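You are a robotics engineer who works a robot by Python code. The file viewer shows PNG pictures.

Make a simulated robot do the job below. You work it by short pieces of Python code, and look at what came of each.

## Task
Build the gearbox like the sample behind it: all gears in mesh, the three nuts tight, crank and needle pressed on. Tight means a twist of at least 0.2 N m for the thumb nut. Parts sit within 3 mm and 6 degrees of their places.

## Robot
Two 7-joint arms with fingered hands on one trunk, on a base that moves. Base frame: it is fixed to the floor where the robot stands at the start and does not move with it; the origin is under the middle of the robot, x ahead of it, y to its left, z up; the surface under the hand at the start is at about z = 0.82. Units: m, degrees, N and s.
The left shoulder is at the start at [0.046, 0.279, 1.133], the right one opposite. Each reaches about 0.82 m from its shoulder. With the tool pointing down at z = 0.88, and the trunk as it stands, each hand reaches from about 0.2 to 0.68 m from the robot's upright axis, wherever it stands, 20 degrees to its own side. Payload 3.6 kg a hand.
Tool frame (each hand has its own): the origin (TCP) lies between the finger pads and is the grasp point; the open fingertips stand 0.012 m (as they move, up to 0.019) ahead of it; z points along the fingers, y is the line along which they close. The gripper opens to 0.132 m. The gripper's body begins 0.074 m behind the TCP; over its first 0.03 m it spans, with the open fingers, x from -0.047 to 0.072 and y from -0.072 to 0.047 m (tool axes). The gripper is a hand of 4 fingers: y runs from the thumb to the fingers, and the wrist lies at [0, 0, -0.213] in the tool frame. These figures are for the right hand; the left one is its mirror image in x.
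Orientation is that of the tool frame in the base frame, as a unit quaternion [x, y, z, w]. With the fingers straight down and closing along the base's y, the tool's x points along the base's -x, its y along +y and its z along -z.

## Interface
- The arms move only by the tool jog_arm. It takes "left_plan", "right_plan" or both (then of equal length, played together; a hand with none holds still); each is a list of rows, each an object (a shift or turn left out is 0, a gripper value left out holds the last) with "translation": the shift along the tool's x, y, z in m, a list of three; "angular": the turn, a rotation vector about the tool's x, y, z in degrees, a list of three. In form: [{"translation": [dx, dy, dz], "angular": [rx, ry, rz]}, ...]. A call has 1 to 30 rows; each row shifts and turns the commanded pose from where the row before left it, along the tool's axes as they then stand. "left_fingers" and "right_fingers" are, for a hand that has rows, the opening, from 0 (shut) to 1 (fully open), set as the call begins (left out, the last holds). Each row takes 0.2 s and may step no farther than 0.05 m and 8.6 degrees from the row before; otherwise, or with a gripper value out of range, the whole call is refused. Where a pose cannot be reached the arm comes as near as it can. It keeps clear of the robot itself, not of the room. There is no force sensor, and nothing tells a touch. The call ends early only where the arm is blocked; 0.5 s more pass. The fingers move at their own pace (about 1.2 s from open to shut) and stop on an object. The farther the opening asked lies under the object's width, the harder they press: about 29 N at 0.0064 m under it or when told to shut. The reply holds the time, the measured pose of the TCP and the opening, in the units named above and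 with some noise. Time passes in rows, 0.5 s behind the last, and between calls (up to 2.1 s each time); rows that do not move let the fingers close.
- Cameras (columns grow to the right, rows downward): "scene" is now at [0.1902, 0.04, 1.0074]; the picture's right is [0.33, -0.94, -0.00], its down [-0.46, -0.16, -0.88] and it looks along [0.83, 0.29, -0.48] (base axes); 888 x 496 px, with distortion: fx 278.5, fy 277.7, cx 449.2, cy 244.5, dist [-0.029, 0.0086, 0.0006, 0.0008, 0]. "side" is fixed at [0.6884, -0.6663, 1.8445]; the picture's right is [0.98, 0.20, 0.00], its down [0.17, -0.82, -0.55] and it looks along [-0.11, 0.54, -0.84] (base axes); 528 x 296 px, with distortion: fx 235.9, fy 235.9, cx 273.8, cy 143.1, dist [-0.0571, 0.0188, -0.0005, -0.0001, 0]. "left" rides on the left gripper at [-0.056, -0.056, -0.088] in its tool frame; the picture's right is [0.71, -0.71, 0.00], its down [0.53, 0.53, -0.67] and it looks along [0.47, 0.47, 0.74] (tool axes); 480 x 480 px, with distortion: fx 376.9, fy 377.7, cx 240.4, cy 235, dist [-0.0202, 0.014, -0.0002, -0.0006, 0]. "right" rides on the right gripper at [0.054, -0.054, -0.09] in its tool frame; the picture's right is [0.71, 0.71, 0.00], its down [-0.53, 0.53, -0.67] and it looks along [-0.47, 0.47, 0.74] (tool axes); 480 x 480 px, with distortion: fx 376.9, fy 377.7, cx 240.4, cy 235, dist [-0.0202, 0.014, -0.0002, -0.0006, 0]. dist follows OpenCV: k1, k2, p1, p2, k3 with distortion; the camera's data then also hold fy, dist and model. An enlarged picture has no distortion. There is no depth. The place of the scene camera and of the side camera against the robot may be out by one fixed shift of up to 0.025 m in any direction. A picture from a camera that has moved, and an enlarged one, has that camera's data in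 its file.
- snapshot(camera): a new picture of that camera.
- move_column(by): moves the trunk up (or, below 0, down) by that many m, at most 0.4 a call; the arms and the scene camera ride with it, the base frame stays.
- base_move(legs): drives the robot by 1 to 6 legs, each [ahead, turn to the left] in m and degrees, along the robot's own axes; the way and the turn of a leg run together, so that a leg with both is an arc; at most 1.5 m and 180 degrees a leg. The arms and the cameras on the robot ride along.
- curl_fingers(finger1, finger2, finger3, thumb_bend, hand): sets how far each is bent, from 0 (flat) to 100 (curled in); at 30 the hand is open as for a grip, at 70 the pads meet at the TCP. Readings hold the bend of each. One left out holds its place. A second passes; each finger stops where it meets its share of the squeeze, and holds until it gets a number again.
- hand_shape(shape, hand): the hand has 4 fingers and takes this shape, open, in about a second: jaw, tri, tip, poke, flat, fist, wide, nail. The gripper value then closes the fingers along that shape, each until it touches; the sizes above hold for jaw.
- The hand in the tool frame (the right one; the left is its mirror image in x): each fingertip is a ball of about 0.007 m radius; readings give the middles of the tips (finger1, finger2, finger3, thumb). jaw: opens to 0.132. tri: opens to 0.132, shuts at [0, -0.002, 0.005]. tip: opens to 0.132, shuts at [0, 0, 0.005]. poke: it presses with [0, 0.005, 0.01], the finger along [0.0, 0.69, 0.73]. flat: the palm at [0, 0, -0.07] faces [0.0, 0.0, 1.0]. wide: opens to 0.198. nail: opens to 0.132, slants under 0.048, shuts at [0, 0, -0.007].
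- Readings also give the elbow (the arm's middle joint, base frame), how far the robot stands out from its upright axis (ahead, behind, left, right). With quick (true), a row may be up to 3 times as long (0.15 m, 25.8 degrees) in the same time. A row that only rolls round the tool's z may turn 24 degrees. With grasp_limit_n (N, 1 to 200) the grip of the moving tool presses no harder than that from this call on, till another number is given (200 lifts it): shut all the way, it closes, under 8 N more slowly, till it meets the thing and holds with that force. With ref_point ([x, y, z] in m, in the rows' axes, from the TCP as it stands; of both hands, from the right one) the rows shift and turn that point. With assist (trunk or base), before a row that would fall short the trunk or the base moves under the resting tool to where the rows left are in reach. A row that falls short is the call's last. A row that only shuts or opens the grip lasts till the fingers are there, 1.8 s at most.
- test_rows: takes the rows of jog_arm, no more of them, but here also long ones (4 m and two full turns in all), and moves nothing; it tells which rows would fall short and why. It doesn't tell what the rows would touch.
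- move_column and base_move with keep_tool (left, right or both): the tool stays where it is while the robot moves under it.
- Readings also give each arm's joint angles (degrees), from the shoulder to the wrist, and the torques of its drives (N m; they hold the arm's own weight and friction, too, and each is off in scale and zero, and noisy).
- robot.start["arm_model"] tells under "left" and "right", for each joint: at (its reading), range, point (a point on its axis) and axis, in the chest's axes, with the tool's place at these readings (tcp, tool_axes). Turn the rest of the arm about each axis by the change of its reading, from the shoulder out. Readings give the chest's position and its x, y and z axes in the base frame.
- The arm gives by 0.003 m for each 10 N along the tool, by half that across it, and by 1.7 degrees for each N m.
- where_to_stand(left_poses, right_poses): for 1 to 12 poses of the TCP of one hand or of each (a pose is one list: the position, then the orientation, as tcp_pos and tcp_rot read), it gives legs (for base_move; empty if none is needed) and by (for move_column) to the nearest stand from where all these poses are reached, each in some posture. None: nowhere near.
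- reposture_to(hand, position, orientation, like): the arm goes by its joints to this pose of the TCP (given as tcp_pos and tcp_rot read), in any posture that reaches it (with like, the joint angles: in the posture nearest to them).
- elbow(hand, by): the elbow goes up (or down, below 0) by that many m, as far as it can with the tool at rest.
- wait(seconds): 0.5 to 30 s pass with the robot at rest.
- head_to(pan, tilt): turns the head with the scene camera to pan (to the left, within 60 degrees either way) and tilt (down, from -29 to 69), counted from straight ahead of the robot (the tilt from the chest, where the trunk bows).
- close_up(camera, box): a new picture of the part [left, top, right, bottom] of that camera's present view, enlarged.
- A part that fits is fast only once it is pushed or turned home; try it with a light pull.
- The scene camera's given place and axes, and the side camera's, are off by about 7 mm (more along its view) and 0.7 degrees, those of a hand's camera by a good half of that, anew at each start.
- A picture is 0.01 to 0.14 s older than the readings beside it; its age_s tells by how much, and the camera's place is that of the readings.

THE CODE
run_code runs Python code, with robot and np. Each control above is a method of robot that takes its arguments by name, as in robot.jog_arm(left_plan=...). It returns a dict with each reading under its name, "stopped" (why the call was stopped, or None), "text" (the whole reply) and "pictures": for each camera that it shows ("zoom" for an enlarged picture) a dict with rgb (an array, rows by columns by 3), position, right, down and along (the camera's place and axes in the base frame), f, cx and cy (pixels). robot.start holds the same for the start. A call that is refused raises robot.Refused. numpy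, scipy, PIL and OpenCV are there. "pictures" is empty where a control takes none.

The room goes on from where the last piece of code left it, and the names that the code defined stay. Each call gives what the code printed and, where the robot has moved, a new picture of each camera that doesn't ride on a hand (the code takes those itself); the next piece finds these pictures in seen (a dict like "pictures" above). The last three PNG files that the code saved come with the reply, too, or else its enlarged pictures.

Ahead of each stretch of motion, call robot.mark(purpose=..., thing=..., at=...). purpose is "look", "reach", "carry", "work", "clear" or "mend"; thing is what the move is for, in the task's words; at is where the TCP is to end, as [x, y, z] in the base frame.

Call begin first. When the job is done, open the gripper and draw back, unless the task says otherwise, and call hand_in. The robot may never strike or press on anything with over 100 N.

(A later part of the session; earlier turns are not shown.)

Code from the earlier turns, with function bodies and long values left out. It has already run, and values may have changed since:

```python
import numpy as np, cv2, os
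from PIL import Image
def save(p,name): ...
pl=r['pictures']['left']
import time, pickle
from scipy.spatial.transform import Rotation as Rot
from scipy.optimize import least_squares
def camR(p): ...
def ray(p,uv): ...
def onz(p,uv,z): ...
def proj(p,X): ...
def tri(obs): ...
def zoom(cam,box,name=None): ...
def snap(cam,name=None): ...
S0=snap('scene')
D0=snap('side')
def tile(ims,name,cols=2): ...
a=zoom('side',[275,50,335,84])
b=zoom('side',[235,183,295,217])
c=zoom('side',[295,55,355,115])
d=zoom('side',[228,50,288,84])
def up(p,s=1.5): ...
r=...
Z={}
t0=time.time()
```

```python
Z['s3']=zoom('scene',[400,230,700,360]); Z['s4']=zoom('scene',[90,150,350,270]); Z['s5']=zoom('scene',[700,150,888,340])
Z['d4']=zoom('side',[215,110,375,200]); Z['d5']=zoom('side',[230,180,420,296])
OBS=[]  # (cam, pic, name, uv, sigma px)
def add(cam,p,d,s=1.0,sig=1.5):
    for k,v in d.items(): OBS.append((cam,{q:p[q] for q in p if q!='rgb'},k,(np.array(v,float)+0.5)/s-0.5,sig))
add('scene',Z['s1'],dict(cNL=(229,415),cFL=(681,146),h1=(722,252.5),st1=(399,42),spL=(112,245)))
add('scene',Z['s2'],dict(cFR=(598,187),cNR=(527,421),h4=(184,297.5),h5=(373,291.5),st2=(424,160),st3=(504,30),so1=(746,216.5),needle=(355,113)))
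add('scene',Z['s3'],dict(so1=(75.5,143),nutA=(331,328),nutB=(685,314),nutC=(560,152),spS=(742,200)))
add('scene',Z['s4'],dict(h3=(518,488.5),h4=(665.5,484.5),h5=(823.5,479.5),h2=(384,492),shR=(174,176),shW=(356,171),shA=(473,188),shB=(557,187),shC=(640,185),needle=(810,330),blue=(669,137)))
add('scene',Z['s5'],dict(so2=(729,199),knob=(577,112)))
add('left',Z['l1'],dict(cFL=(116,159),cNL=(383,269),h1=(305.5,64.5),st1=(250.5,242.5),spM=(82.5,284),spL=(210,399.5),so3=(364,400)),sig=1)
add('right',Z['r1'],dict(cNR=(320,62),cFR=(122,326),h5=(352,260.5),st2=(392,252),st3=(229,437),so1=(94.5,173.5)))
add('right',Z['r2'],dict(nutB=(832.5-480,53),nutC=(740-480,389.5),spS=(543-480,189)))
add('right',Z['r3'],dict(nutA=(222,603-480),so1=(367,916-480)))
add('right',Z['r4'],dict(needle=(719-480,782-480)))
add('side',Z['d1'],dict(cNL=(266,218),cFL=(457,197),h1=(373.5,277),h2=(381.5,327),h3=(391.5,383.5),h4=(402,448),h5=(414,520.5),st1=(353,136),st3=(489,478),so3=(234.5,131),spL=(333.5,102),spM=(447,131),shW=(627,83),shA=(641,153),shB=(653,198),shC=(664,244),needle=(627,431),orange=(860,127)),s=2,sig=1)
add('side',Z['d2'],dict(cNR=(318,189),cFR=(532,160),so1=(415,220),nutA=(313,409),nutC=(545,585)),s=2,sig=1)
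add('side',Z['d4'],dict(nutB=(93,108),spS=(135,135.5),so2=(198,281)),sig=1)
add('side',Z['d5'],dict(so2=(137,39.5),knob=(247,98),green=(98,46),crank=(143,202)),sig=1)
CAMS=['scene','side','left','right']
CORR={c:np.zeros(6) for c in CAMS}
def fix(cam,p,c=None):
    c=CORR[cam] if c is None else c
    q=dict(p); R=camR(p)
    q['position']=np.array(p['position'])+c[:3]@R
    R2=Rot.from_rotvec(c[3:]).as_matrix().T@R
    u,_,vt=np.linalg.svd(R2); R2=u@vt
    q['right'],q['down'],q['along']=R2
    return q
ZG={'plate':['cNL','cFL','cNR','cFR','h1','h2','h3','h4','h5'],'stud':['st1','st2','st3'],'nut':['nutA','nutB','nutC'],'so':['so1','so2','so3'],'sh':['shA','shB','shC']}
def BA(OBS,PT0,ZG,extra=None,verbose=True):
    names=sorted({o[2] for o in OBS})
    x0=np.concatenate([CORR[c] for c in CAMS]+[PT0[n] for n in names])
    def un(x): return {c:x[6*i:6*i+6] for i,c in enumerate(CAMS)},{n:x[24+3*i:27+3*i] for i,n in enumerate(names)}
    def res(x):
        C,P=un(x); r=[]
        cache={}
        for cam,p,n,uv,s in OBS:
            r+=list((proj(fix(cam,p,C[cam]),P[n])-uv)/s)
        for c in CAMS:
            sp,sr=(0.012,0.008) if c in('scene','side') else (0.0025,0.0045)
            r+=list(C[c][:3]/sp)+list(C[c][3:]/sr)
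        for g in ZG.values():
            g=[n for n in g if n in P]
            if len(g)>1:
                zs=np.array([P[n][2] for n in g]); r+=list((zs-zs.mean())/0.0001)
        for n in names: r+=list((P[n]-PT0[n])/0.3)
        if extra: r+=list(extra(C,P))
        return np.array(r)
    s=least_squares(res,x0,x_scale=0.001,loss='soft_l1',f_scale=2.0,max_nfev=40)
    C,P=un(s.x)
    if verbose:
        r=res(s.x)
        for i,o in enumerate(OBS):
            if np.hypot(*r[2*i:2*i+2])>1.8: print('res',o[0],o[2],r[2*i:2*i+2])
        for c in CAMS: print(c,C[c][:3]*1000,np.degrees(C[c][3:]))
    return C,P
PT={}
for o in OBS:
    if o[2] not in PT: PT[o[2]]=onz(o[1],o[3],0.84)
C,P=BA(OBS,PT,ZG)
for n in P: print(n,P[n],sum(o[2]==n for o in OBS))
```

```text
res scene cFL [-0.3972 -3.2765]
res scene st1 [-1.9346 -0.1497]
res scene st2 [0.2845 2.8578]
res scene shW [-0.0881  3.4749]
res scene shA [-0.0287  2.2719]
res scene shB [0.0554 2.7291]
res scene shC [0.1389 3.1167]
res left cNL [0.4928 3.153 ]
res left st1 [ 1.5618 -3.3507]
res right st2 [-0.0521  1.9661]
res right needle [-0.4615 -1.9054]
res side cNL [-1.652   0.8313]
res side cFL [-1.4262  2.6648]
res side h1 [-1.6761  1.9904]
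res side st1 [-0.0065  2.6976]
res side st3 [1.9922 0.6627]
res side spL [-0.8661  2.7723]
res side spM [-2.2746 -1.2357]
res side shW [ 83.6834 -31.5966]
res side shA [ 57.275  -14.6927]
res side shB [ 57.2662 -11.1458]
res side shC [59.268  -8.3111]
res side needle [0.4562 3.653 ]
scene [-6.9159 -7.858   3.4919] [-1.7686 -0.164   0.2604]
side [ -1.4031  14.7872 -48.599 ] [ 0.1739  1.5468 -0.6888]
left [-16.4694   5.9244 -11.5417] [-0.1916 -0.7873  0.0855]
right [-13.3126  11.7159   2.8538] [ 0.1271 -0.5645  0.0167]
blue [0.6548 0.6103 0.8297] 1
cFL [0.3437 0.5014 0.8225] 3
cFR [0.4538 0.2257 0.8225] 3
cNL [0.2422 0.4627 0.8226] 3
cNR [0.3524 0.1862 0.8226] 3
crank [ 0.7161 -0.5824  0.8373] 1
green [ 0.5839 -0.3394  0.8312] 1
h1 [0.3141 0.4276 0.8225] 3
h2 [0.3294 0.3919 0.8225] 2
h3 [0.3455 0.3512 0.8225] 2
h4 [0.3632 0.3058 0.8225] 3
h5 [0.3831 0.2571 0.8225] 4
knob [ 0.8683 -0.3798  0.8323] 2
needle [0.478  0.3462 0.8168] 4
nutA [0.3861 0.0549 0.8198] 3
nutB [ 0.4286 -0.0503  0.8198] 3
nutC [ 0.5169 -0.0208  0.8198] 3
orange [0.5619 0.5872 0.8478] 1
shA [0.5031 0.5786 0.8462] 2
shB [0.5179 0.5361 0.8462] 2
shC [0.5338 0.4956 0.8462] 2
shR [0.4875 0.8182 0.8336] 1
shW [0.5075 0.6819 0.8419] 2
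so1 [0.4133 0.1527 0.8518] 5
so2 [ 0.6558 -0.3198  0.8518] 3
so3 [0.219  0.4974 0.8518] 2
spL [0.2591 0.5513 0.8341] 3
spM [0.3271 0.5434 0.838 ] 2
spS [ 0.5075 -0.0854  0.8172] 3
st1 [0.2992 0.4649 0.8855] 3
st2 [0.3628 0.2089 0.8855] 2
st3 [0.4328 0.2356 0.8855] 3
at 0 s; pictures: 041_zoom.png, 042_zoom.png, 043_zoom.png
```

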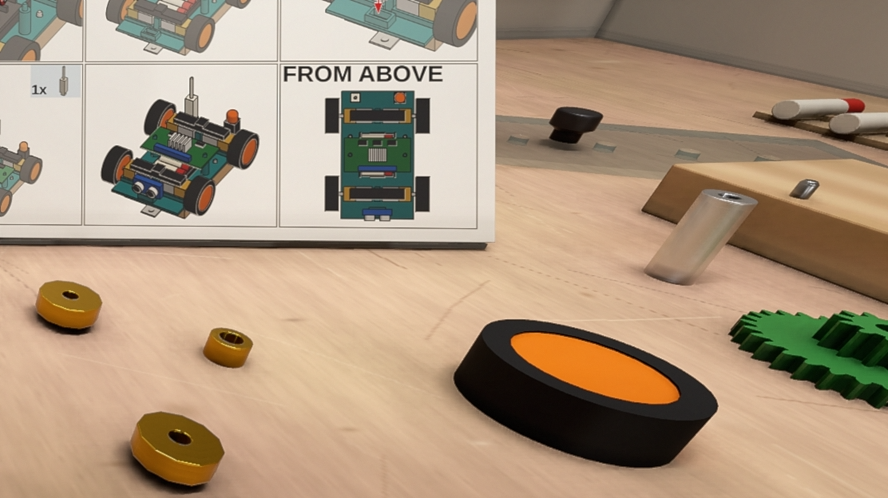

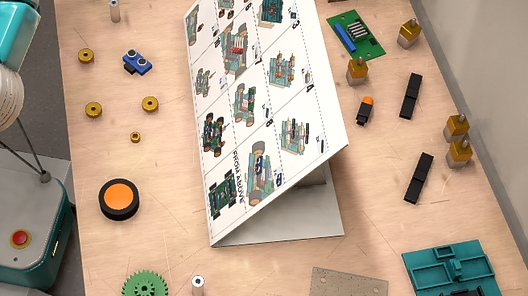

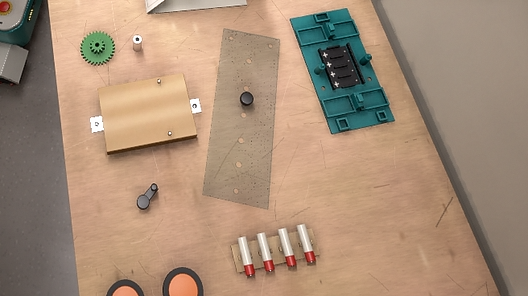

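```python
def tiny(): Image.fromarray(np.zeros((8,8,3),np.uint8)).save('t.png')
def BA(OBS,PT0,ZG,extra=None,verbose=True,loss='linear',thr=1.8):
    names=sorted({o[2] for o in OBS})
    x0=np.concatenate([CORR[c] for c in CAMS]+[PT0[n] for n in names])
    def un(x): return {c:x[6*i:6*i+6] for i,c in enumerate(CAMS)},{n:x[24+3*i:27+3*i] for i,n in enumerate(names)}
    grp={}
    for i,o in enumerate(OBS): grp.setdefault((o[0],tuple(o[1]['position']),tuple(o[1]['along']),o[1]['f'],o[1]['cx'],o[1]['cy']),[]).append(i)
    UV=np.array([o[3] for o in OBS]); SG=np.array([o[4] for o in OBS])
    def res(x):
        C,P=un(x); E=np.zeros((len(OBS),2))
        for k,ii in grp.items():
            o=OBS[ii[0]]
            E[ii]=np.atleast_2d(proj(fix(o[0],o[1],C[o[0]]),[P[OBS[i][2]] for i in ii]))
        r=list(((E-UV)/SG[:,None]).ravel())
        for c in CAMS:
            sp,sr=(0.010,0.008) if c in('scene','side') else (0.0025,0.0045)
            r+=list(C[c][:3]/sp)+list(C[c][3:]/sr)
        for g in ZG.values():
            g=[n for n in g if n in P]
            if len(g)>1:
                zs=np.array([P[n][2] for n in g]); r+=list((zs-zs.mean())/0.0002)
        for n in names: r+=list((P[n]-PT0[n])/0.3)
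        if extra: r+=list(extra(C,P))
        return np.array(r)
    s=least_squares(res,x0,x_scale='jac',loss=loss,f_scale=2.0,max_nfev=60)
    C,P=un(s.x)
    if verbose:
        r=res(s.x); print('cost',s.cost,len(OBS))
        for i,o in enumerate(OBS):
            if np.hypot(*r[2*i:2*i+2])>thr: print('res',o[0],o[2],r[2*i:2*i+2])
        for c in CAMS: print(c,C[c][:3]*1000,np.degrees(C[c][3:]))
    return C,P
for n in PT:
    oo=[(o[1],o[3]) for o in OBS if o[2]==n]
    if len({o[0] for o in OBS if o[2]==n})>1:
        X,e=tri(oo); PT[n]=X
C,P=BA(OBS,PT,ZG)
for n in P: print(n,P[n],sum(o[2]==n for o in OBS))
tiny()
```

```text
cost 12.532540677424254 80
scene [-7.8243  6.1266 -5.6121] [-0.4625 -0.5597  0.4757]
side [ 3.0404 -4.1462  4.3837] [-0.2733  0.1293 -0.1315]
left [ 0.67    2.6795 -2.6202] [-0.31    0.0347  0.0955]
right [-1.1064 -1.9198  2.9276] [ 0.0465 -0.2373 -0.0348]
blue [0.6478 0.6182 0.8364] 1
cFL [0.3247 0.4824 0.8296] 3
cFR [0.4307 0.2172 0.8296] 3
cNL [0.2278 0.4439 0.8295] 3
cNR [0.3333 0.1785 0.8296] 3
crank [ 0.6867 -0.5553  0.8402] 1
green [ 0.5592 -0.3238  0.8396] 1
h1 [0.2969 0.4113 0.8295] 3
h2 [0.3115 0.3762 0.8296] 2
h3 [0.327  0.3371 0.8296] 2
h4 [0.344  0.2936 0.8295] 3
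h5 [0.3628 0.2468 0.8295] 4
knob [ 0.8318 -0.3618  0.838 ] 2
needle [0.4525 0.3311 0.8267] 4
nutA [0.3664 0.0541 0.8248] 3
nutB [ 0.4075 -0.0464  0.8247] 3
nutC [ 0.4923 -0.018   0.8248] 3
orange [0.5317 0.5746 0.8364] 1
shA [0.4303 0.4746 0.8826] 2
shB [0.4434 0.4417 0.8825] 2
shC [0.4563 0.4089 0.8826] 2
shR [0.476  0.8242 0.8409] 1
shW [0.4137 0.5168 0.8913] 2
so1 [0.3926 0.1477 0.8557] 5
so2 [ 0.6264 -0.3037  0.8557] 3
so3 [0.2041 0.4788 0.8557] 2
spL [0.2434 0.5291 0.8415] 3
spM [0.3072 0.5285 0.8333] 2
spS [ 0.4836 -0.0799  0.8219] 3
st1 [0.2824 0.4487 0.8894] 3
st2 [0.3431 0.2    0.8894] 2
st3 [0.4105 0.2265 0.8895] 3
at 0 s; pictures: t.png
```

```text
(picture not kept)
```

```python
CORR.update(C); PT.update(P)
Z['d6']=zoom('side',[90,0,330,230]); Image.fromarray(up(Z['d6'],2)).save('a.png')
Z['d7']=zoom('side',[150,130,270,230]); Image.fromarray(up(Z['d7'],2)).save('b.png')
Z['s6']=zoom('scene',[0,330,444,496],'c.png')
def Rdown(yaw):
    return Rot.from_euler('z',yaw,degrees=True)*Rot.from_quat([0,1,0,0])
def pose(p,yaw): return list(map(float,p))+list(map(float,Rdown(yaw).as_quat()))
for hand,n,p in [('left','blue',[0.648,0.618,0.835]),('left','orange',[0.532,0.575,0.835]),('right','green',[0.559,-0.324,0.835]),('right','knob',[0.832,-0.362,0.835]),('right','crank',[0.687,-0.555,0.835]),('right','h3',[0.327,0.337,0.86]),('left','spS',[0.4836,-0.08,0.83])]:
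    r=robot.where_to_stand(**{hand+'_poses':[pose(p,0)]}); print(hand,n,r['text'])
```

```text
left blue legs: [[0.0, 63.4], [0.1677, 0.0], [0.0, -123.4]]
by: 0.0
left orange legs: [[0.0, -90.0], [-0.075, 0.0], [0.0, 75.0]]
by: -0.1
right green legs: [[0.075, 0.0]]
by: 0.0
right knob legs: [[0.0, -45.0], [0.2121, 0.0], [0.0, 75.0]]
by: -0.1
right crank legs: [[0.0, -26.6], [0.1677, 0.0], [0.0, 41.6]]
by: 0.0
right h3 legs: [[0.0, -90.0], [-0.225, 0.0], [0.0, 90.0]]
by: 0.0
left spS legs: [[0.0, -63.4], [0.1677, 0.0], [0.0, 63.4]]
by: 0.0
at 0 s; pictures: scene, side, a.png, b.png, c.png
```

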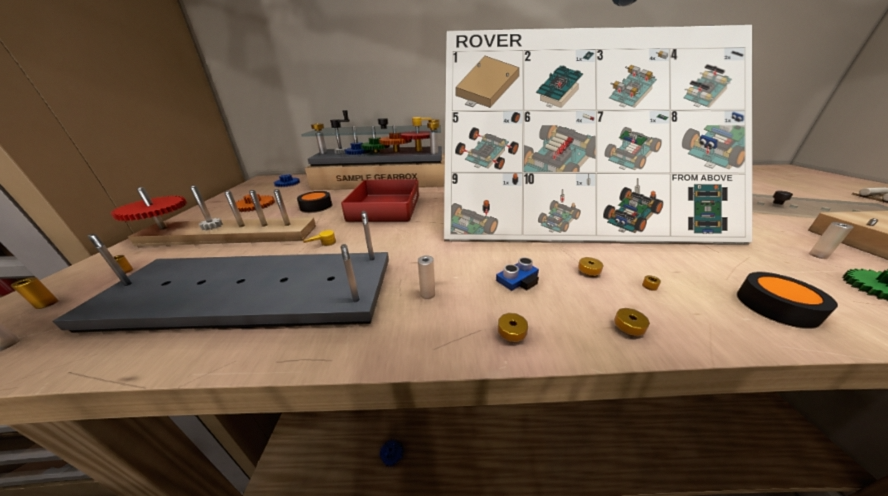

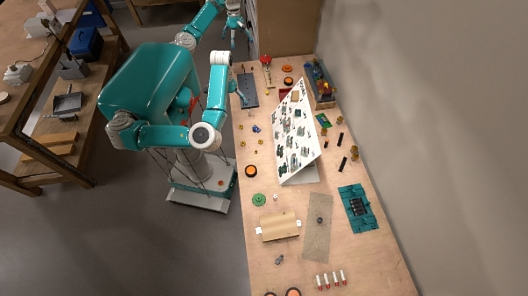

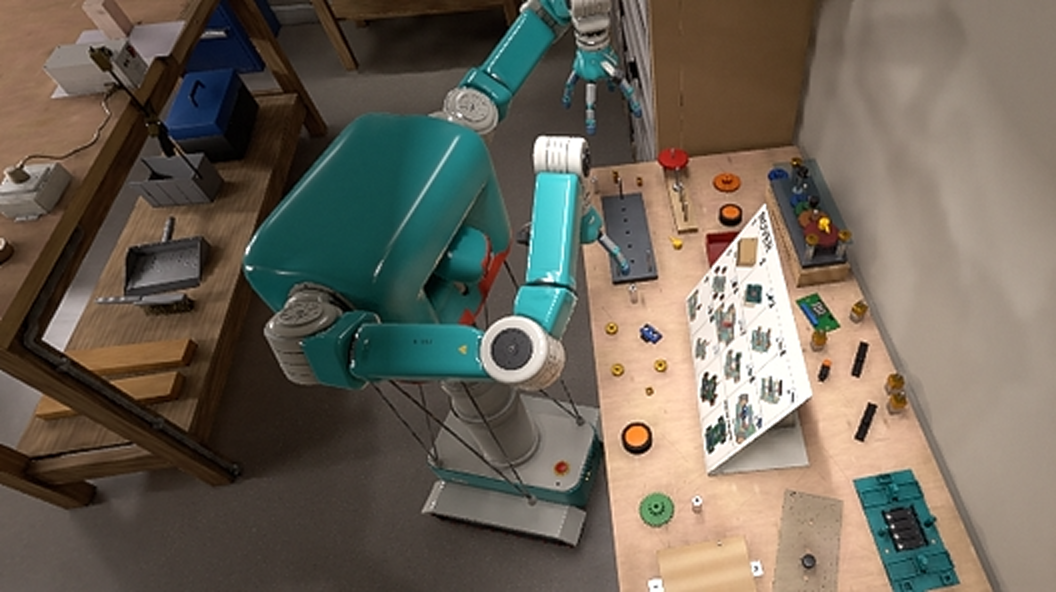

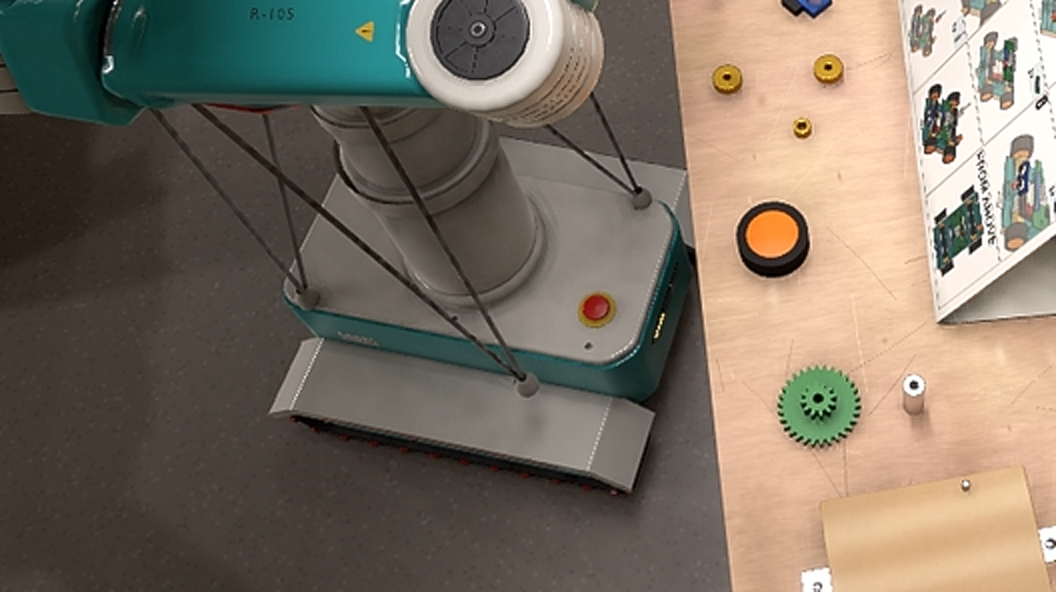

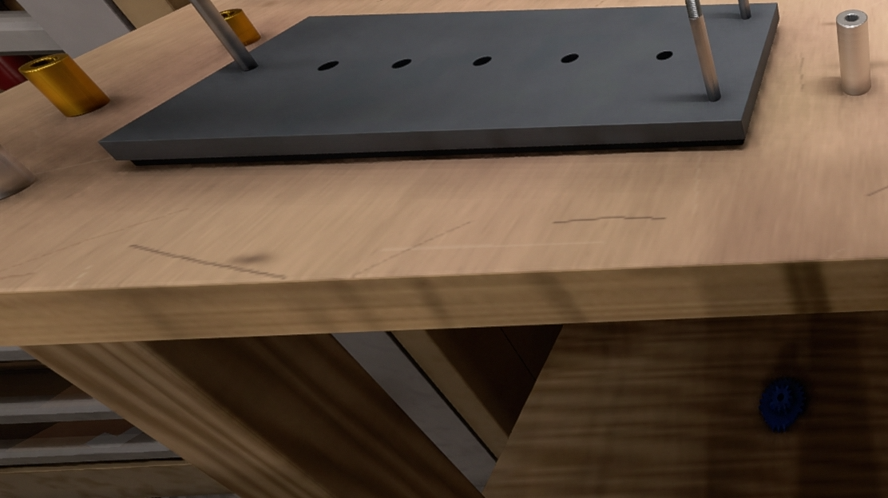

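```python
TH=np.radians(21.83); TR=np.array([[np.cos(TH),np.sin(TH),0],[-np.sin(TH),np.cos(TH),0],[0,0,1]])
def toT(X): return np.array(X)@TR.T
def toB(X): return np.array(X,float)@TR
ZT=0.8135
def sc(uv,s): return (np.array(uv,float)+0.5)/s-0.5
d7=fix('side',Z['d7']); d6=fix('side',Z['d6']); sS=fix('scene',S0); sD=fix('side',D0)
for z in (0.1,0.15,0.2):
    print(z,[onz(d7,sc(u,2),z)[:2] for u in [(655,412),(630,490),(270,412),(303,340),(686,170),(502,138)]])
for z in (0.25,0.3):
    print('rods',z,[onz(d7,sc(u,2),z)[:2] for u in [(528,385),(641,197),(305,298)]])
print('edge',toT(onz(d7,sc((672,10),2),ZT)),toT(onz(d7,sc((731,585),2),ZT)),toT(onz(sS,(0,398),ZT)),toT(onz(sS,(888,360),ZT)))
print('left end',toT(onz(fix('left',pl),(235,206),ZT)),toT(onz(fix('left',pl),(60,147),ZT)),toT(onz(d6,sc((797,146),2),ZT)))
print('poster TL',[toT(tri([(sS,(447,31)),(d6,sc((765,205),2))])[0]),tri([(sS,(447,31)),(d6,sc((765,205),2))])[1]])
print('poster TR',[toT(tri([(sS,(752,25)),(d6,sc((812,396),2))])[0]),tri([(sS,(752,25)),(d6,sc((812,396),2))])[1]])
print('poster BL',toT(tri([(sS,(444,239)),(d6,sc((686,300),2))])[0]),'BR',toT(tri([(sS,(751,242)),(d6,sc((707,473),2))])[0]))
print('sample box corner',toT(onz(sS,(313,188),ZT)))
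print('sample nut1',toT(tri([(sS,(317.5,124)),(d6,sc((797,161),2))])[0]),tri([(sS,(317.5,124)),(d6,sc((797,161),2))])[1])
zb=zoom('scene',[360,425,425,480]); print(zb['f'], 0.056*zb['f']/207)
X=fix('scene',zb); d=ray(X,(430,250))[0]; print(toT(X['position']+d*0.056*zb['f']/207/(d@X['along'])))
for n in PT: print(n,toT(PT[n]))
tiny()
```

```text
0.1 [array([ 0.2534, -0.1327]), array([ 0.2525, -0.2366]), array([-0.2393, -0.2332]), array([-0.2403, -0.1316]), array([0.1905, 0.223 ]), array([-0.09  ,  0.2204])]
0.15 [array([ 0.2659, -0.1478]), array([ 0.265 , -0.2487]), array([-0.2127, -0.2454]), array([-0.2136, -0.1468]), array([0.2048, 0.1977]), array([-0.0676,  0.1952])]
0.2 [array([ 0.2785, -0.1629]), array([ 0.2776, -0.2609]), array([-0.186 , -0.2577]), array([-0.1869, -0.1619]), array([0.2191, 0.1723]), array([-0.0452,  0.1699])]
rods 0.25 [array([ 0.1308, -0.1765]), array([0.1872, 0.0964]), array([-0.1819, -0.1247])]
rods 0.3 [array([ 0.1483, -0.1917]), array([0.203 , 0.0726]), array([-0.1545, -0.1415])]
edge [ 0.3184 -0.1046  0.8135] [ 0.315  -0.6226  0.8135] [0.3156 0.2992 0.8135] [ 0.3165 -0.3764  0.8135]
left end [0.3201 0.4666 0.8135] [0.5518 0.4659 0.8135] [0.9323 0.4614 0.8135]
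poster TL [array([ 0.6852, -0.0422,  1.0802]), [np.float64(0.0009568790841619756), np.float64(0.0009568790841620228)]]
poster TR [array([ 0.6509, -0.4657,  1.0823]), [np.float64(0.0012332236791516476), np.float64(0.0012332236791516796)]]
poster BL [ 0.5333 -0.0293  0.8166] BR [ 0.4986 -0.4505  0.8188]
sample box corner [0.8039 0.2633 0.8135]
sample nut1 [0.8492 0.2394 0.9434] [np.float64(0.00021798042979994165), np.float64(0.00021798042979978495)]
2412.8 0.6527381642512078
[0.5147 0.1108 0.2539]
cNL [0.3765 0.3274 0.8295]
cFL [0.4808 0.327  0.8296]
h1 [0.4286 0.2714 0.8295]
st1 [0.429  0.3115 0.8894]
spL [0.4227 0.4007 0.8415]
cFR [0.4805 0.0414 0.8296]
cNR [0.3758 0.0417 0.8296]
h4 [0.4285 0.1446 0.8295]
h5 [0.4286 0.0942 0.8295]
st2 [0.3928 0.0581 0.8894]
st3 [0.4653 0.0576 0.8895]
so1 [ 0.4194 -0.0089  0.8557]
needle [0.5432 0.139  0.8267]
nutA [ 0.3603 -0.0861  0.8248]
nutB [ 0.361  -0.1947  0.8247]
nutC [ 0.4503 -0.1998  0.8248]
spS [ 0.4192 -0.254   0.8219]
h3 [0.4289 0.1913 0.8296]
h2 [0.429  0.2334 0.8296]
shR [0.7483 0.5881 0.8409]
shW [0.5762 0.3259 0.8913]
shA [0.5759 0.2806 0.8826]
shB [0.5759 0.2452 0.8825]
shC [0.5756 0.2099 0.8826]
blue [0.8312 0.333  0.8364]
so2 [ 0.4686 -0.5148  0.8557]
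knob [ 0.6376 -0.6451  0.838 ]
spM [0.4817 0.3764 0.8333]
so3 [0.3675 0.3686 0.8557]
orange [0.7072 0.3357 0.8364]
green [ 0.3986 -0.5085  0.8396]
crank [ 0.431  -0.7708  0.8402]
at 0 s; pictures: t.png
```

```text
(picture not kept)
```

```python
lib='''
from scipy.ndimage import map_coordinates, gaussian_filter
def basis(n):
    n=np.array(n,float); n/=np.linalg.norm(n)
    e1=np.array([1.,0,0])-n[0]*n; e1/=np.linalg.norm(e1); return e1,np.cross(n,e1),n
def circ(c,r,n=(0,0,1),N=48,cam=None,part=None,rng=None):
    e1,e2,n=basis(n); c=np.array(c,float)
    if part is None: t=np.linspace(0,2*np.pi,N,endpoint=False)
    else:
        v=np.array(cam['position'])-c; t0=np.arctan2(v@e2,v@e1)+(np.pi if part=='far' else 0)
        w=np.radians(rng or 75); t=t0+np.linspace(-w,w,N//2)
    return c+r*(np.outer(np.cos(t),e1)+np.outer(np.sin(t),e2)), -np.outer(np.sin(t),e1)+np.outer(np.cos(t),e2)
def sil(c,r,h0,h1,cam,n=(0,0,1),N=16,sides=(1,-1)):
    e1,e2,n=basis(n); c=np.array(c,float); v=np.array(cam['position'])-c; v=v-(v@n)*n; D=np.linalg.norm(v); v/=D; w=np.cross(n,v)
    s=r/D; P=[]
    for g in sides:
        o=r*(s*v+g*np.sqrt(1-s*s)*w); P.append(c+o+np.outer(np.linspace(h0,h1,N),n))
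    P=np.vstack(P); return P,np.tile(n,(len(P),1))
def seg(a,b,N=16,m=0.05):
    a=np.array(a,float);b=np.array(b,float); t=np.linspace(m,1-m,N); d=b-a
    return a+np.outer(t,d),np.tile(d/np.linalg.norm(d),(N,1))
def cat(L): return np.vstack([l[0] for l in L]),np.vstack([l[1] for l in L])
def prep(p,s=0.9):
    if '_f' not in p: p['_f']=gaussian_filter(np.sqrt(p['rgb'].astype(np.float32)+12)*16,(s,s,0))
    return p['_f']
def search(p,uv,nn,S,tw=2):
    F=prep(p); d=np.arange(-S-1,S+1.01,0.5); tt=np.c_[-nn[:,1],nn[:,0]]; pr=0
    for k in (-tw,0,tw):
        q=uv[:,None,:]+d[None,:,None]*nn[:,None,:]+k*tt[:,None,:]
        pr=pr+np.stack([map_coordinates(F[:,:,c],[q[...,1],q[...,0]],order=1,mode='nearest') for c in range(3)],-1)/3
    g=np.linalg.norm(pr[:,2:]-pr[:,:-2],axis=2); d=d[1:-1]
    pk=np.zeros_like(g,bool); pk[:,1:-1]=(g[:,1:-1]>=g[:,2:])&(g[:,1:-1]>=g[:,:-2])
    k=np.argmax(np.sqrt(g)*pk*np.exp(-0.5*(d/(0.8*S))**2),1); k=np.clip(k,1,len(d)-2); i=np.arange(len(k))
    a,b,c=g[i,k-1],g[i,k],g[i,k+1]; den=np.minimum(a-2*b+c,-1e-6)
    off=d[k]+0.5*np.clip(0.5*(a-c)/den,-1,1)
    H,W=F.shape[:2]; ok=(uv[:,0]>3)&(uv[:,0]<W-4)&(uv[:,1]>3)&(uv[:,1]<H-4)&pk[i,k]
    if 'mask' in p:
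        ok&=p['mask'][np.clip(uv[:,1].astype(int),0,H-1),np.clip(uv[:,0].astype(int),0,W-1)]
    return off,np.clip(b/8,0,1)*ok
def efit(model,x0,views,S=(10,6,4,3),prior=None,scale=None,extra=None):
    """model(x,i,view)->(P,T) or (P,T,cam)"""
    x=np.array(x0,float); x00=x.copy()
    def ev(x,i):
        o=model(x,i,views[i]); c=o[2] if len(o)>2 else views[i]
        return o[0],o[1],c
    for s in S:
        dat=[]
        for i,v in enumerate(views):
            P,T,c=ev(x,i); uv=np.atleast_2d(proj(c,P)); t=np.atleast_2d(proj(c,P+1e-4*T))-uv; t/=np.linalg.norm(t,axis=1)[:,None]+1e-12
            nn=np.c_[t[:,1],-t[:,0]]; off,w=search(v,uv,nn,s); dat.append((uv+off[:,None]*nn,nn,w))
        def res(x):
            r=[]
            for i,(q,nn,w) in enumerate(dat):
                P,T,c=ev(x,i); r.append(w*((np.atleast_2d(proj(c,P))-q)*nn).sum(1))
            if prior is not None: r.append((x-x00)/np.array(prior))
            if extra is not None: r.append(np.array(extra(x)))
            return np.concatenate(r)
        so=least_squares(res,x,x_scale=scale if scale is not None else 1e-3,loss='cauchy',f_scale=max(0.7,s/4),max_nfev=25,diff_step=None); x=so.x
    r=res(x); k=0; q=[]
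    for _,_,w in dat:
        rr=r[k:k+len(w)]; k+=len(w); g=w>0.3
        q.append((int(g.sum()),len(w),round(float(np.median(np.abs(rr[g]/w[g]))),2) if g.any() else None))
    ims=[]
    for i,v in enumerate(views):
        P,T,c=ev(x,i); ims.append(draw(v,np.atleast_2d(proj(c,P))))
    return x,q,ims
def draw(v,uv,col=(0,255,0),im=None):
    im=(v['rgb'] if im is None else im).copy()
    for u in uv:
        if np.all(np.abs(u)<5000): cv2.circle(im,(int(round(u[0]*16)),int(round(u[1]*16))),14,col,-1,cv2.LINE_AA,4)
    return im
RAW={}
def zat(cam,X,size,maxz=6.0):
    """enlarged picture around point X, about size m high; corrected camera"""
    b=fix(cam,RAW[cam]); uv=proj(b,X); D=(np.array(X)-b['position'])@b['along']
    H,W=b['rgb'].shape[:2]; h=max(size*b['f']/D,H/maxz); h=min(h,H); w=h*W/H
    x0=np.clip(uv[0]-w/2,0,W-w); y0=np.clip(uv[1]-h/2,0,H-h)
    z=zoom(cam,[x0,y0,x0+w,y0+h]); q=fix(cam,z); q['raw']={k:z[k] for k in z if k!='rgb'}; q['cam']=cam
    return q
def crop(v,im,X,n=300,m=None,s=1):
    u=proj(v,X); m=m or n; H,W=im.shape[:2]; m=min(m,H); n=min(n,W)
    x=int(np.clip(u[0]-n/2,0,W-n)); y=int(np.clip(u[1]-m/2,0,H-m)); o=im[y:y+m,x:x+n]
    return o if s==1 else cv2.resize(o,None,fx=s,fy=s,interpolation=cv2.INTER_CUBIC)
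def fresh(*cams):
    for c in cams: RAW[c]=snap(c)
'''
exec(lib); open('lib1.py','w').write(lib)
fresh('scene','side','left','right')
ZP=0.8296; outs=[]
for n in ['h1','h3','h5']:
    v=zat('scene',PT[n],0.05)
    x,q,ims=efit(lambda x,i,v:circ([x[0],x[1],ZP],x[2]),[*PT[n][:2],0.0042],[v]); print(n,x,q); outs.append(crop(v,ims[0],PT[n],240))
for n,r0,dz in [('so1',0.007,0.042),('spS',0.007,0.008),('nutA',0.012,0.008)]:
    v=zat('scene',PT[n]-[0,0,dz/2],0.06); c=PT[n]
    x,q,ims=efit(lambda x,i,v:cat([circ([x[0],x[1],c[2]],x[2]),sil([x[0],x[1],c[2]],x[2],-0.001,-dz+0.001,v),circ([x[0],x[1],x[3]],x[2],cam=v,part='near')]),[*c[:2],r0,c[2]-dz],[v],S=(14,8,4,3)); print(n,x,q); outs.append(crop(v,ims[0],c-[0,0,dz/2],300,480))
for n in ['st2','shB','shW']:
    c=PT[n]; v=zat('scene',c-[0,0,0.03],0.07)
    x,q,ims=efit(lambda x,i,v:sil(c+x[0]*v['right'],x[1],-0.015,-0.05,v),[0,0.0035],[v]); print(n,x,q); outs.append(crop(v,ims[0],c-[0,0,0.03],300,480))
tile(outs[:3],'a.png',3); tile(outs[3:6],'b.png',3); tile(outs[6:],'c.png',3)
```

```text
h1 [0.297  0.4112 0.0041] [(48, 48, 0.22)]
h3 [0.3268 0.3365 0.0041] [(48, 48, 0.16)]
h5 [0.3626 0.2466 0.0041] [(48, 48, 0.12)]
so1 [0.3924 0.1479 0.008  0.8131] [(98, 104, 0.2)]
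spS [ 0.4832 -0.0802  0.0075  0.8119] [(104, 104, 0.11)]
nutA [0.366  0.0541 0.0128 0.8154] [(104, 104, 0.83)]
st2 [-0.0003  0.0031] [(32, 32, 0.18)]
shB [-0.0002  0.004 ] [(32, 32, 0.19)]
shW [-0.0004  0.004 ] [(31, 32, 0.16)]
at 0 s; pictures: a.png, b.png, c.png
```

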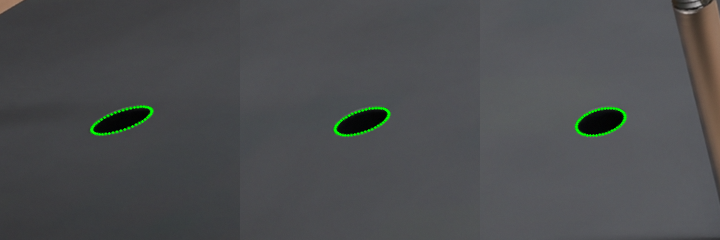

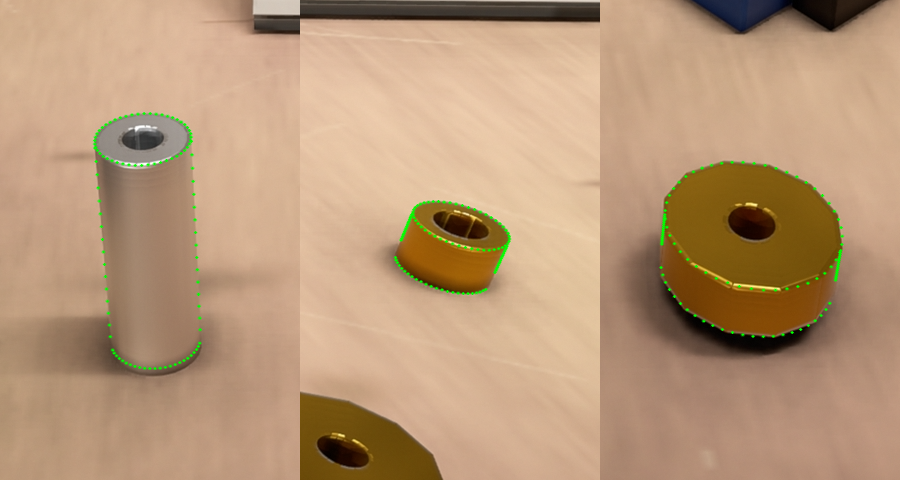

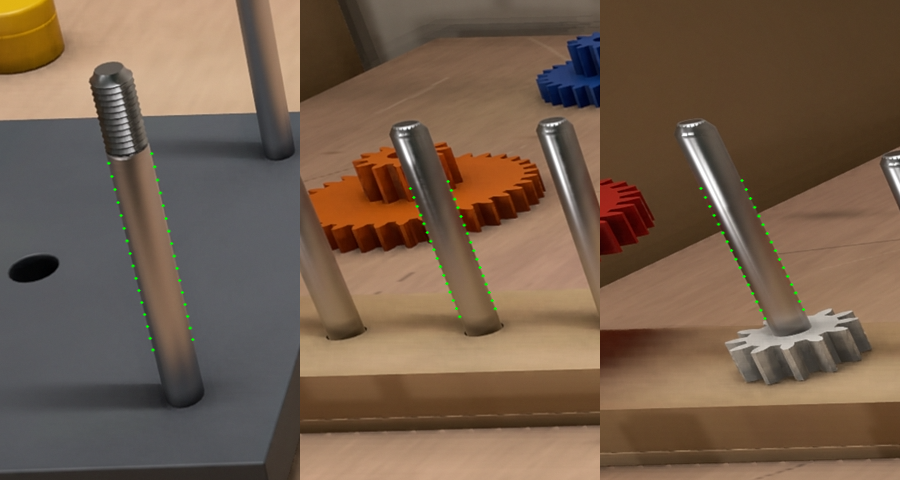

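```python
lib='''
AM=robot.start['arm_model']
ST=dict(robot.start)
def fk(hand,q,chest=None):
    m=AM[hand]; Rm=np.eye(3); t=np.zeros(3); pts=[]; ax=[]
    for i in range(7):
        a=np.array(m['axis'][i]); a=a/np.linalg.norm(a); p=np.array(m['point'][i])
        pts.append(Rm@p+t); ax.append(Rm@a)
        Ri=Rot.from_rotvec(a*np.radians(q[i]-m['at'][i])).as_matrix()
        t=Rm@(p-Ri@p)+t; Rm=Rm@Ri
    P=Rm@np.array(m['tcp'])+t; Rt=Rm@np.array(m['tool_axes']).T
    cp,cR=chest if chest else (np.array(ST['chest position']),np.array(ST['chest axes']).T)
    return cR@P+cp,cR@Rt,np.array(pts)@cR.T+cp,np.array(ax)@cR.T
def tcp(hand): return np.array(ST[hand+'_tcp_pos']),Rot.from_quat(ST[hand+'_tcp_rot'])
def rows_between(poses,p,R):
    rows=[]
    for p2,R2 in poses:
        rows.append({'translation':[float(v) for v in R.inv().apply(np.array(p2)-p)],'angular':[float(v) for v in np.degrees((R.inv()*R2).as_rotvec())]}); p,R=np.array(p2),R2
    return rows
def test(hand,poses):
    p,R=tcp(hand); return robot.test_rows(**{hand+'_plan':rows_between(poses,p,R)})
'''
exec(lib); open('lib2.py','w').write(lib)
print(fk('left',ST['left_joint angles'])[:3])
for X in [[0.532,0.575,0.835],[0.57,0.59,0.835],[0.60,0.60,0.835],[0.648,0.618,0.835]]:
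    r=test('left',[([0.4,0.45,0.93],Rdown(0)),(X,Rdown(0))]); print(X,np.hypot(X[0]-0.046,X[1]-0.279),r['text'])
print(r.keys())
tiny()
```

```text
(array([0.2889, 0.3751, 1.1348]), array([[-1.    ,  0.0003,  0.0002],
       [ 0.0003,  1.    , -0.0003],
       [-0.0002, -0.0003, -1.    ]]), array([[0.0278, 0.214 , 1.1235],
       [0.0459, 0.2789, 1.133 ],
       [0.0637, 0.3691, 1.1507],
       [0.1266, 0.5716, 1.2104],
       [0.1896, 0.5219, 1.2642],
       [0.2889, 0.3751, 1.3476],
       [0.2889, 0.3751, 1.2927]]))
[0.532, 0.575, 0.835] 0.5690448137009949 every row is in reach
left fingertips at the last pose, as now bent (base frame): [[0.606, 0.574, 0.831], [0.533, 0.647, 0.831], [0.46, 0.574, 0.831], [0.533, 0.501, 0.831]]
[0.57, 0.59, 0.835] 0.6093414477942559 left hand would fall short: row 2 (row 2: the arm is stretched; short by 0.012 m and 0.0 degrees; the last pose is in reach with the trunk moved by -0.1 m; with assist the robot looks for a place from which the rows are in reach)
left fingertips at the last pose, as now bent (base frame): [[0.644, 0.589, 0.831], [0.571, 0.662, 0.831], [0.498, 0.589, 0.831], [0.571, 0.516, 0.831]]
[0.6, 0.6, 0.835] 0.6402788455040506 left hand would fall short: row 2 (row 2: the arm is stretched; short by 0.044 m and 0.0 degrees; no clear posture reaches the last pose from here; it does with the base 0.1 m ahead and 0.0 to the left and the trunk moved by -0.15; it does with the tool turned by [21.0, -21.0, 0.0] degrees about the base axes; with assist the robot looks for a place from which the rows are in reach)
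left fingertips at the last pose, as now bent (base frame): [[0.674, 0.599, 0.831], [0.601, 0.672, 0.831], [0.528, 0.599, 0.831], [0.601, 0.526, 0.831]]
[0.648, 0.618, 0.835] 0.690887110894392 left hand would fall short: row 2 (row 2: the arm is stretched; short by 0.094 m and 0.0 degrees; no clear posture reaches the last pose from here; it does with the base 0.2 m ahead and 0.0 to the left; with assist the robot looks for a place from which the rows are in reach)
left fingertips at the last pose, as now bent (base frame): [[0.722, 0.617, 0.831], [0.649, 0.69, 0.831], [0.576, 0.617, 0.831], [0.649, 0.544, 0.831]]
dict_keys(['stopped', 'text', 'left hand would fall short', 'left fingertips at the last pose, as now bent (base frame)', 'pictures'])
at 0 s; pictures: scene, side, t.png
```

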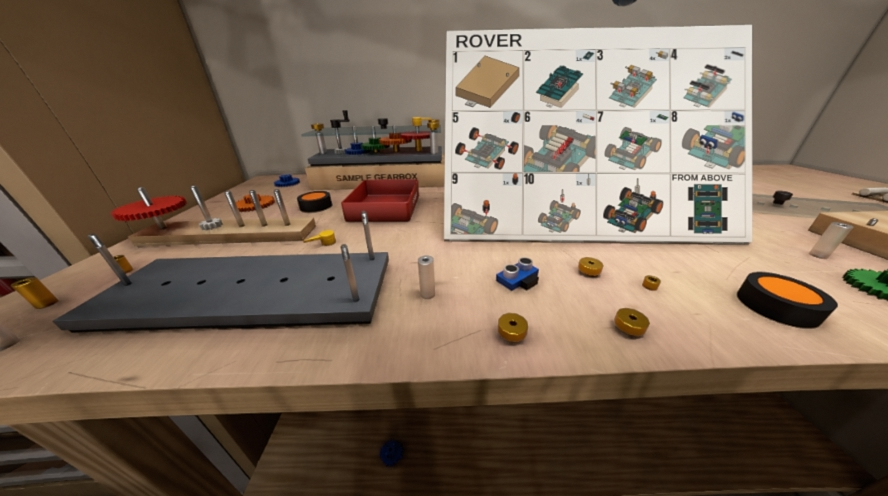

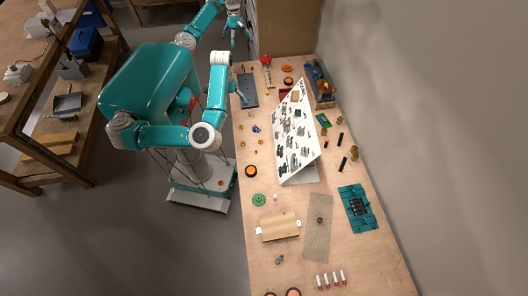

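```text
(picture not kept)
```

```python
ZT=0.8117
def az(p,uv):
    d=toT(ray(p,uv)[0]); return toT(p['position'])[:2],d[:2]/np.linalg.norm(d[:2])
def xsect(a,b):
    t=np.linalg.solve(np.c_[a[1],-b[1]],b[0]-a[0]); return a[0]+t[0]*a[1]
s1=fix('scene',Z['s1'])
print('cab edge',xsect(az(s1,(305,170)),az(d6,sc((655,150),2))), xsect(az(s1,(160,0)),az(d6,sc((652,10),2))))
print('cab back',xsect(az(sS,(243,170)),az(d6,sc((800,140),2))))
s6=fix('scene',Z['s6'])
for u in [(20,345),(150,340),(335,333)]:
    o,d=az(s6,u); print('leg',[ (a,round(o[1]+(a-o[0])*d[1]/d[0],3)) for a in (0.33,0.35,0.37,0.40,0.42)])
lib='''
def gear_pts(c,N,ph,part='all',cam=None,m=0.002,n=(0,0,1),rt=None):
    """top outline: flanks of the teeth (ph: angle of a tooth's middle)"""
    e1,e2,n=basis(n); rp=m*N/2; rb=rp*np.cos(np.radians(20)); inv=lambda a:np.tan(a)-a
    rs=np.array([rp-0.4*m,rp+0.15*m,rp+0.7*m])
    def half(r): return (np.pi/2/N-GB/(2*rp))+inv(np.radians(20))-inv(np.arccos(np.minimum(rb/r,1)))
    P=[];T=[]
    a0=ph+2*np.pi*np.arange(N)/N
    for s in (1,-1):
        for r in rs:
            a=a0+s*half(r); b=a0+s*half(r+1e-5)
            p=r*(np.outer(np.cos(a),e1)+np.outer(np.sin(a),e2)); q=(r+1e-5)*(np.outer(np.cos(b),e1)+np.outer(np.sin(b),e2))
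            P.append(p); T.append((q-p)/np.linalg.norm(q-p,axis=1)[:,None])
    return np.array(c)+np.vstack(P),np.vstack(T)
GB=0.0003
def topview(v,c,half,res=0.0002,rot=0):
    n=int(half/res); g=np.arange(-n,n+1)*res; U,V=np.meshgrid(g,g)
    X=np.c_[-V.ravel(),-U.ravel(),0*U.ravel()]@TR+np.array(c)
    uv=proj(v,X).astype(np.float32).reshape(U.shape+(2,))
    return cv2.remap(v['rgb'],uv[...,0],uv[...,1],cv2.INTER_CUBIC)
'''
exec(lib); open('lib3.py','w').write(lib)
PT['green']=onz(fix('side',Z['d5']),(98,46),ZT+0.02); PT['orange']=onz(fix('side',Z['d1']),sc((860,127),2),ZT+0.02); PT['blue']=onz(fix('scene',Z['s4']),(669,137),ZT+0.02)
PT['shR']=toB([0.576,0.395,0.8913])
print([toT(PT[k]) for k in ('green','orange','blue')])
vg=zat('side',PT['green'],0.05); vo=zat('side',PT['orange'],0.05); vr=zat('side',PT['shR'],0.05); vb=zat('side',PT['blue'],0.05)
tile([topview(vg,PT['green']-[0,0,0.012],0.048),topview(vo,PT['orange']-[0,0,0.012],0.048),topview(vr,PT['shR']-[0,0,0.03],0.048)],'a.png',3)
v=zat('scene',toB([0.85,0.12,0.90]),0.08); save(v,'b.png'); VS=v
vk=zat('side',PT['knob'],0.36); Image.fromarray(topview(vk,[*PT['knob'][:2],ZT+0.004],0.17,0.0005)).save('c.png')
```

```text
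cab edge [0.5428 0.5296] [0.5587 0.5552]
cab back [0.9596 0.5144]
leg [(0.33, np.float64(0.356)), (0.35, np.float64(0.408)), (0.37, np.float64(0.461)), (0.4, np.float64(0.539)), (0.42, np.float64(0.591))]
leg [(0.33, np.float64(0.302)), (0.35, np.float64(0.346)), (0.37, np.float64(0.391)), (0.4, np.float64(0.458)), (0.42, np.float64(0.503))]
leg [(0.33, np.float64(0.223)), (0.35, np.float64(0.257)), (0.37, np.float64(0.291)), (0.4, np.float64(0.342)), (0.42, np.float64(0.376))]
[array([ 0.3987, -0.5057,  0.8317]), array([0.7087, 0.3413, 0.8317]), array([0.8493, 0.343 , 0.8317])]
at 0 s; pictures: a.png, b.png, c.png
```

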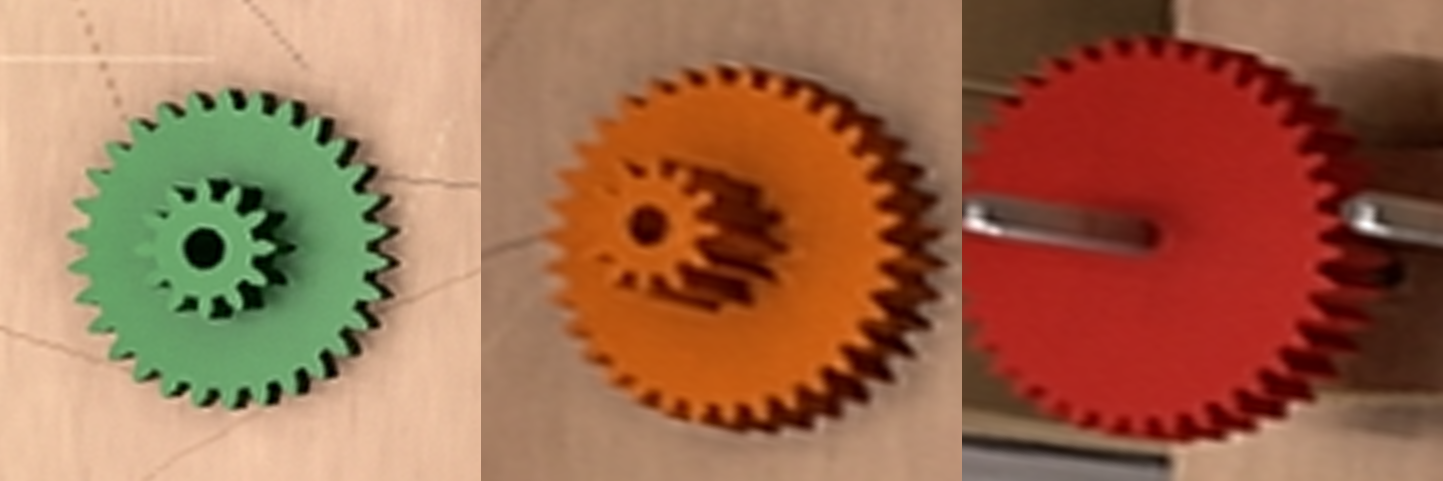

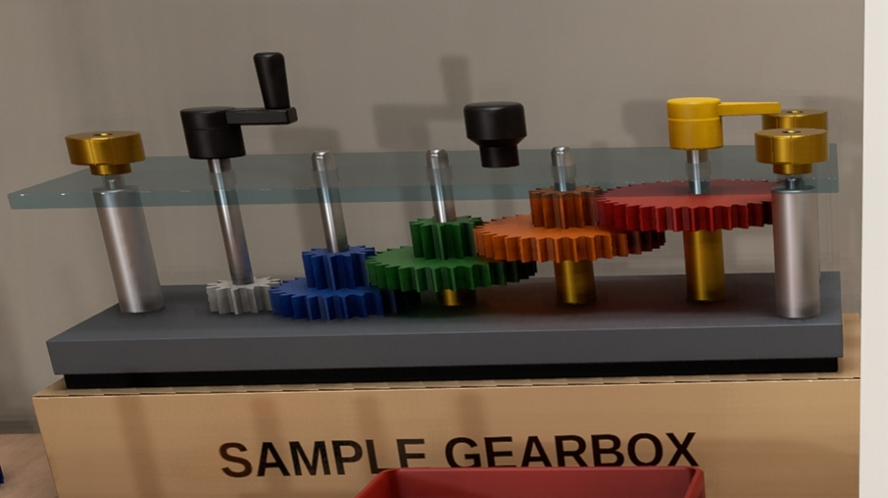

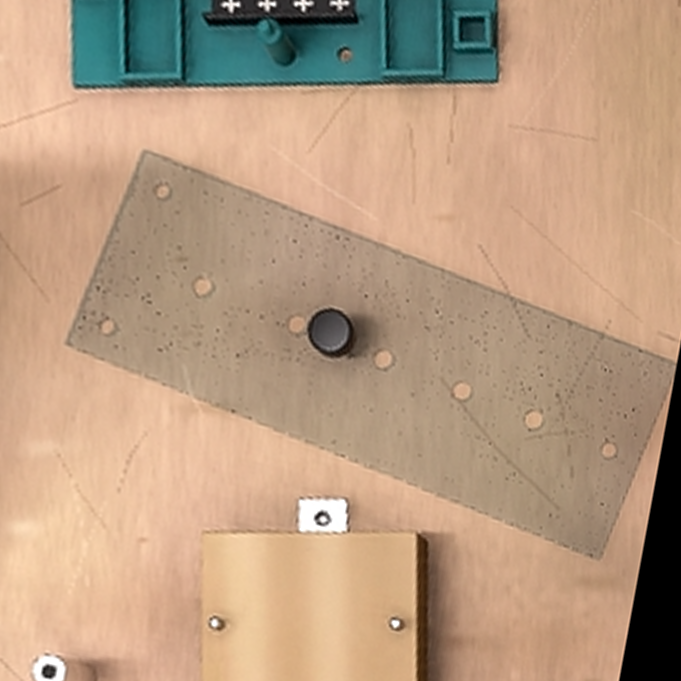

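```python
vb2=zat('scene',PT['blue'],0.05); vr2=zat('scene',PT['shR']-[0,0,0.03],0.1)
tile([up(vb,1),crop(vb2,vb2['rgb'],PT['blue'],528,296),up(vr,1),crop(vr2,vr2['rgb'],PT['shR']-[0,0,0.02],528,296)],'a.png')
for v,X in [(vb2,PT['blue']),(vr2,PT['shR']-[0,0,0.02])]:
    u=proj(v,X); print(int(np.clip(u[0]-264,0,888-528)),int(np.clip(u[1]-148,0,498-296)))
# heights on the sample: plane a = const through its shafts
def ona(v,uv,a):
    d=toT(ray(v,uv)[0]); o=toT(v['position']); return o+d*(a-o[0])/d[0]
for k,uv in dict(st1top=(103,134),so_bot=(142,310),so_top=(117,189),crank_top=(203,111),crank_bot=(217,155),handle_top=(268,55),W_pin_top=(243,281),A_top=(321,152),blue_pin_top=(336,249),B_top=(436,151),green_top=(443,219),knob_top=(494,105),knob_bot=(500,164),C_top=(560,148),or_top=(564,190),spM_bot=(577,301),needle_top=(693,100),needle_bot=(695,146),red_top=(698,192),spL_bot=(706,298)).items():
    print(k,ona(VS,uv,0.8492))
```

```text
184 103
155 63
st1top [0.8492 0.2403 0.9438]
so_bot [0.8492 0.2407 0.8809]
so_top [0.8492 0.2398 0.9248]
crank_top [0.8492 0.2022 0.951 ]
crank_bot [0.8492 0.2002 0.9359]
handle_top [0.8492 0.1749 0.9691]
W_pin_top [0.8492 0.1998 0.8909]
A_top [0.8492 0.1617 0.9363]
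blue_pin_top [0.8492 0.1622 0.902 ]
B_top [0.8492 0.1191 0.936 ]
green_top [0.8492 0.12   0.9121]
knob_top [0.8492 0.0956 0.9513]
knob_bot [0.8492 0.0959 0.9311]
C_top [0.8492 0.0729 0.9363]
or_top [0.8492 0.073  0.9216]
spM_bot [0.8492 0.0724 0.881 ]
needle_top [0.8492 0.0221 0.9519]
needle_bot [0.8492 0.0225 0.9362]
red_top [0.8492 0.0225 0.92  ]
spL_bot [0.8492 0.022  0.8812]
at 0 s; pictures: a.png
```

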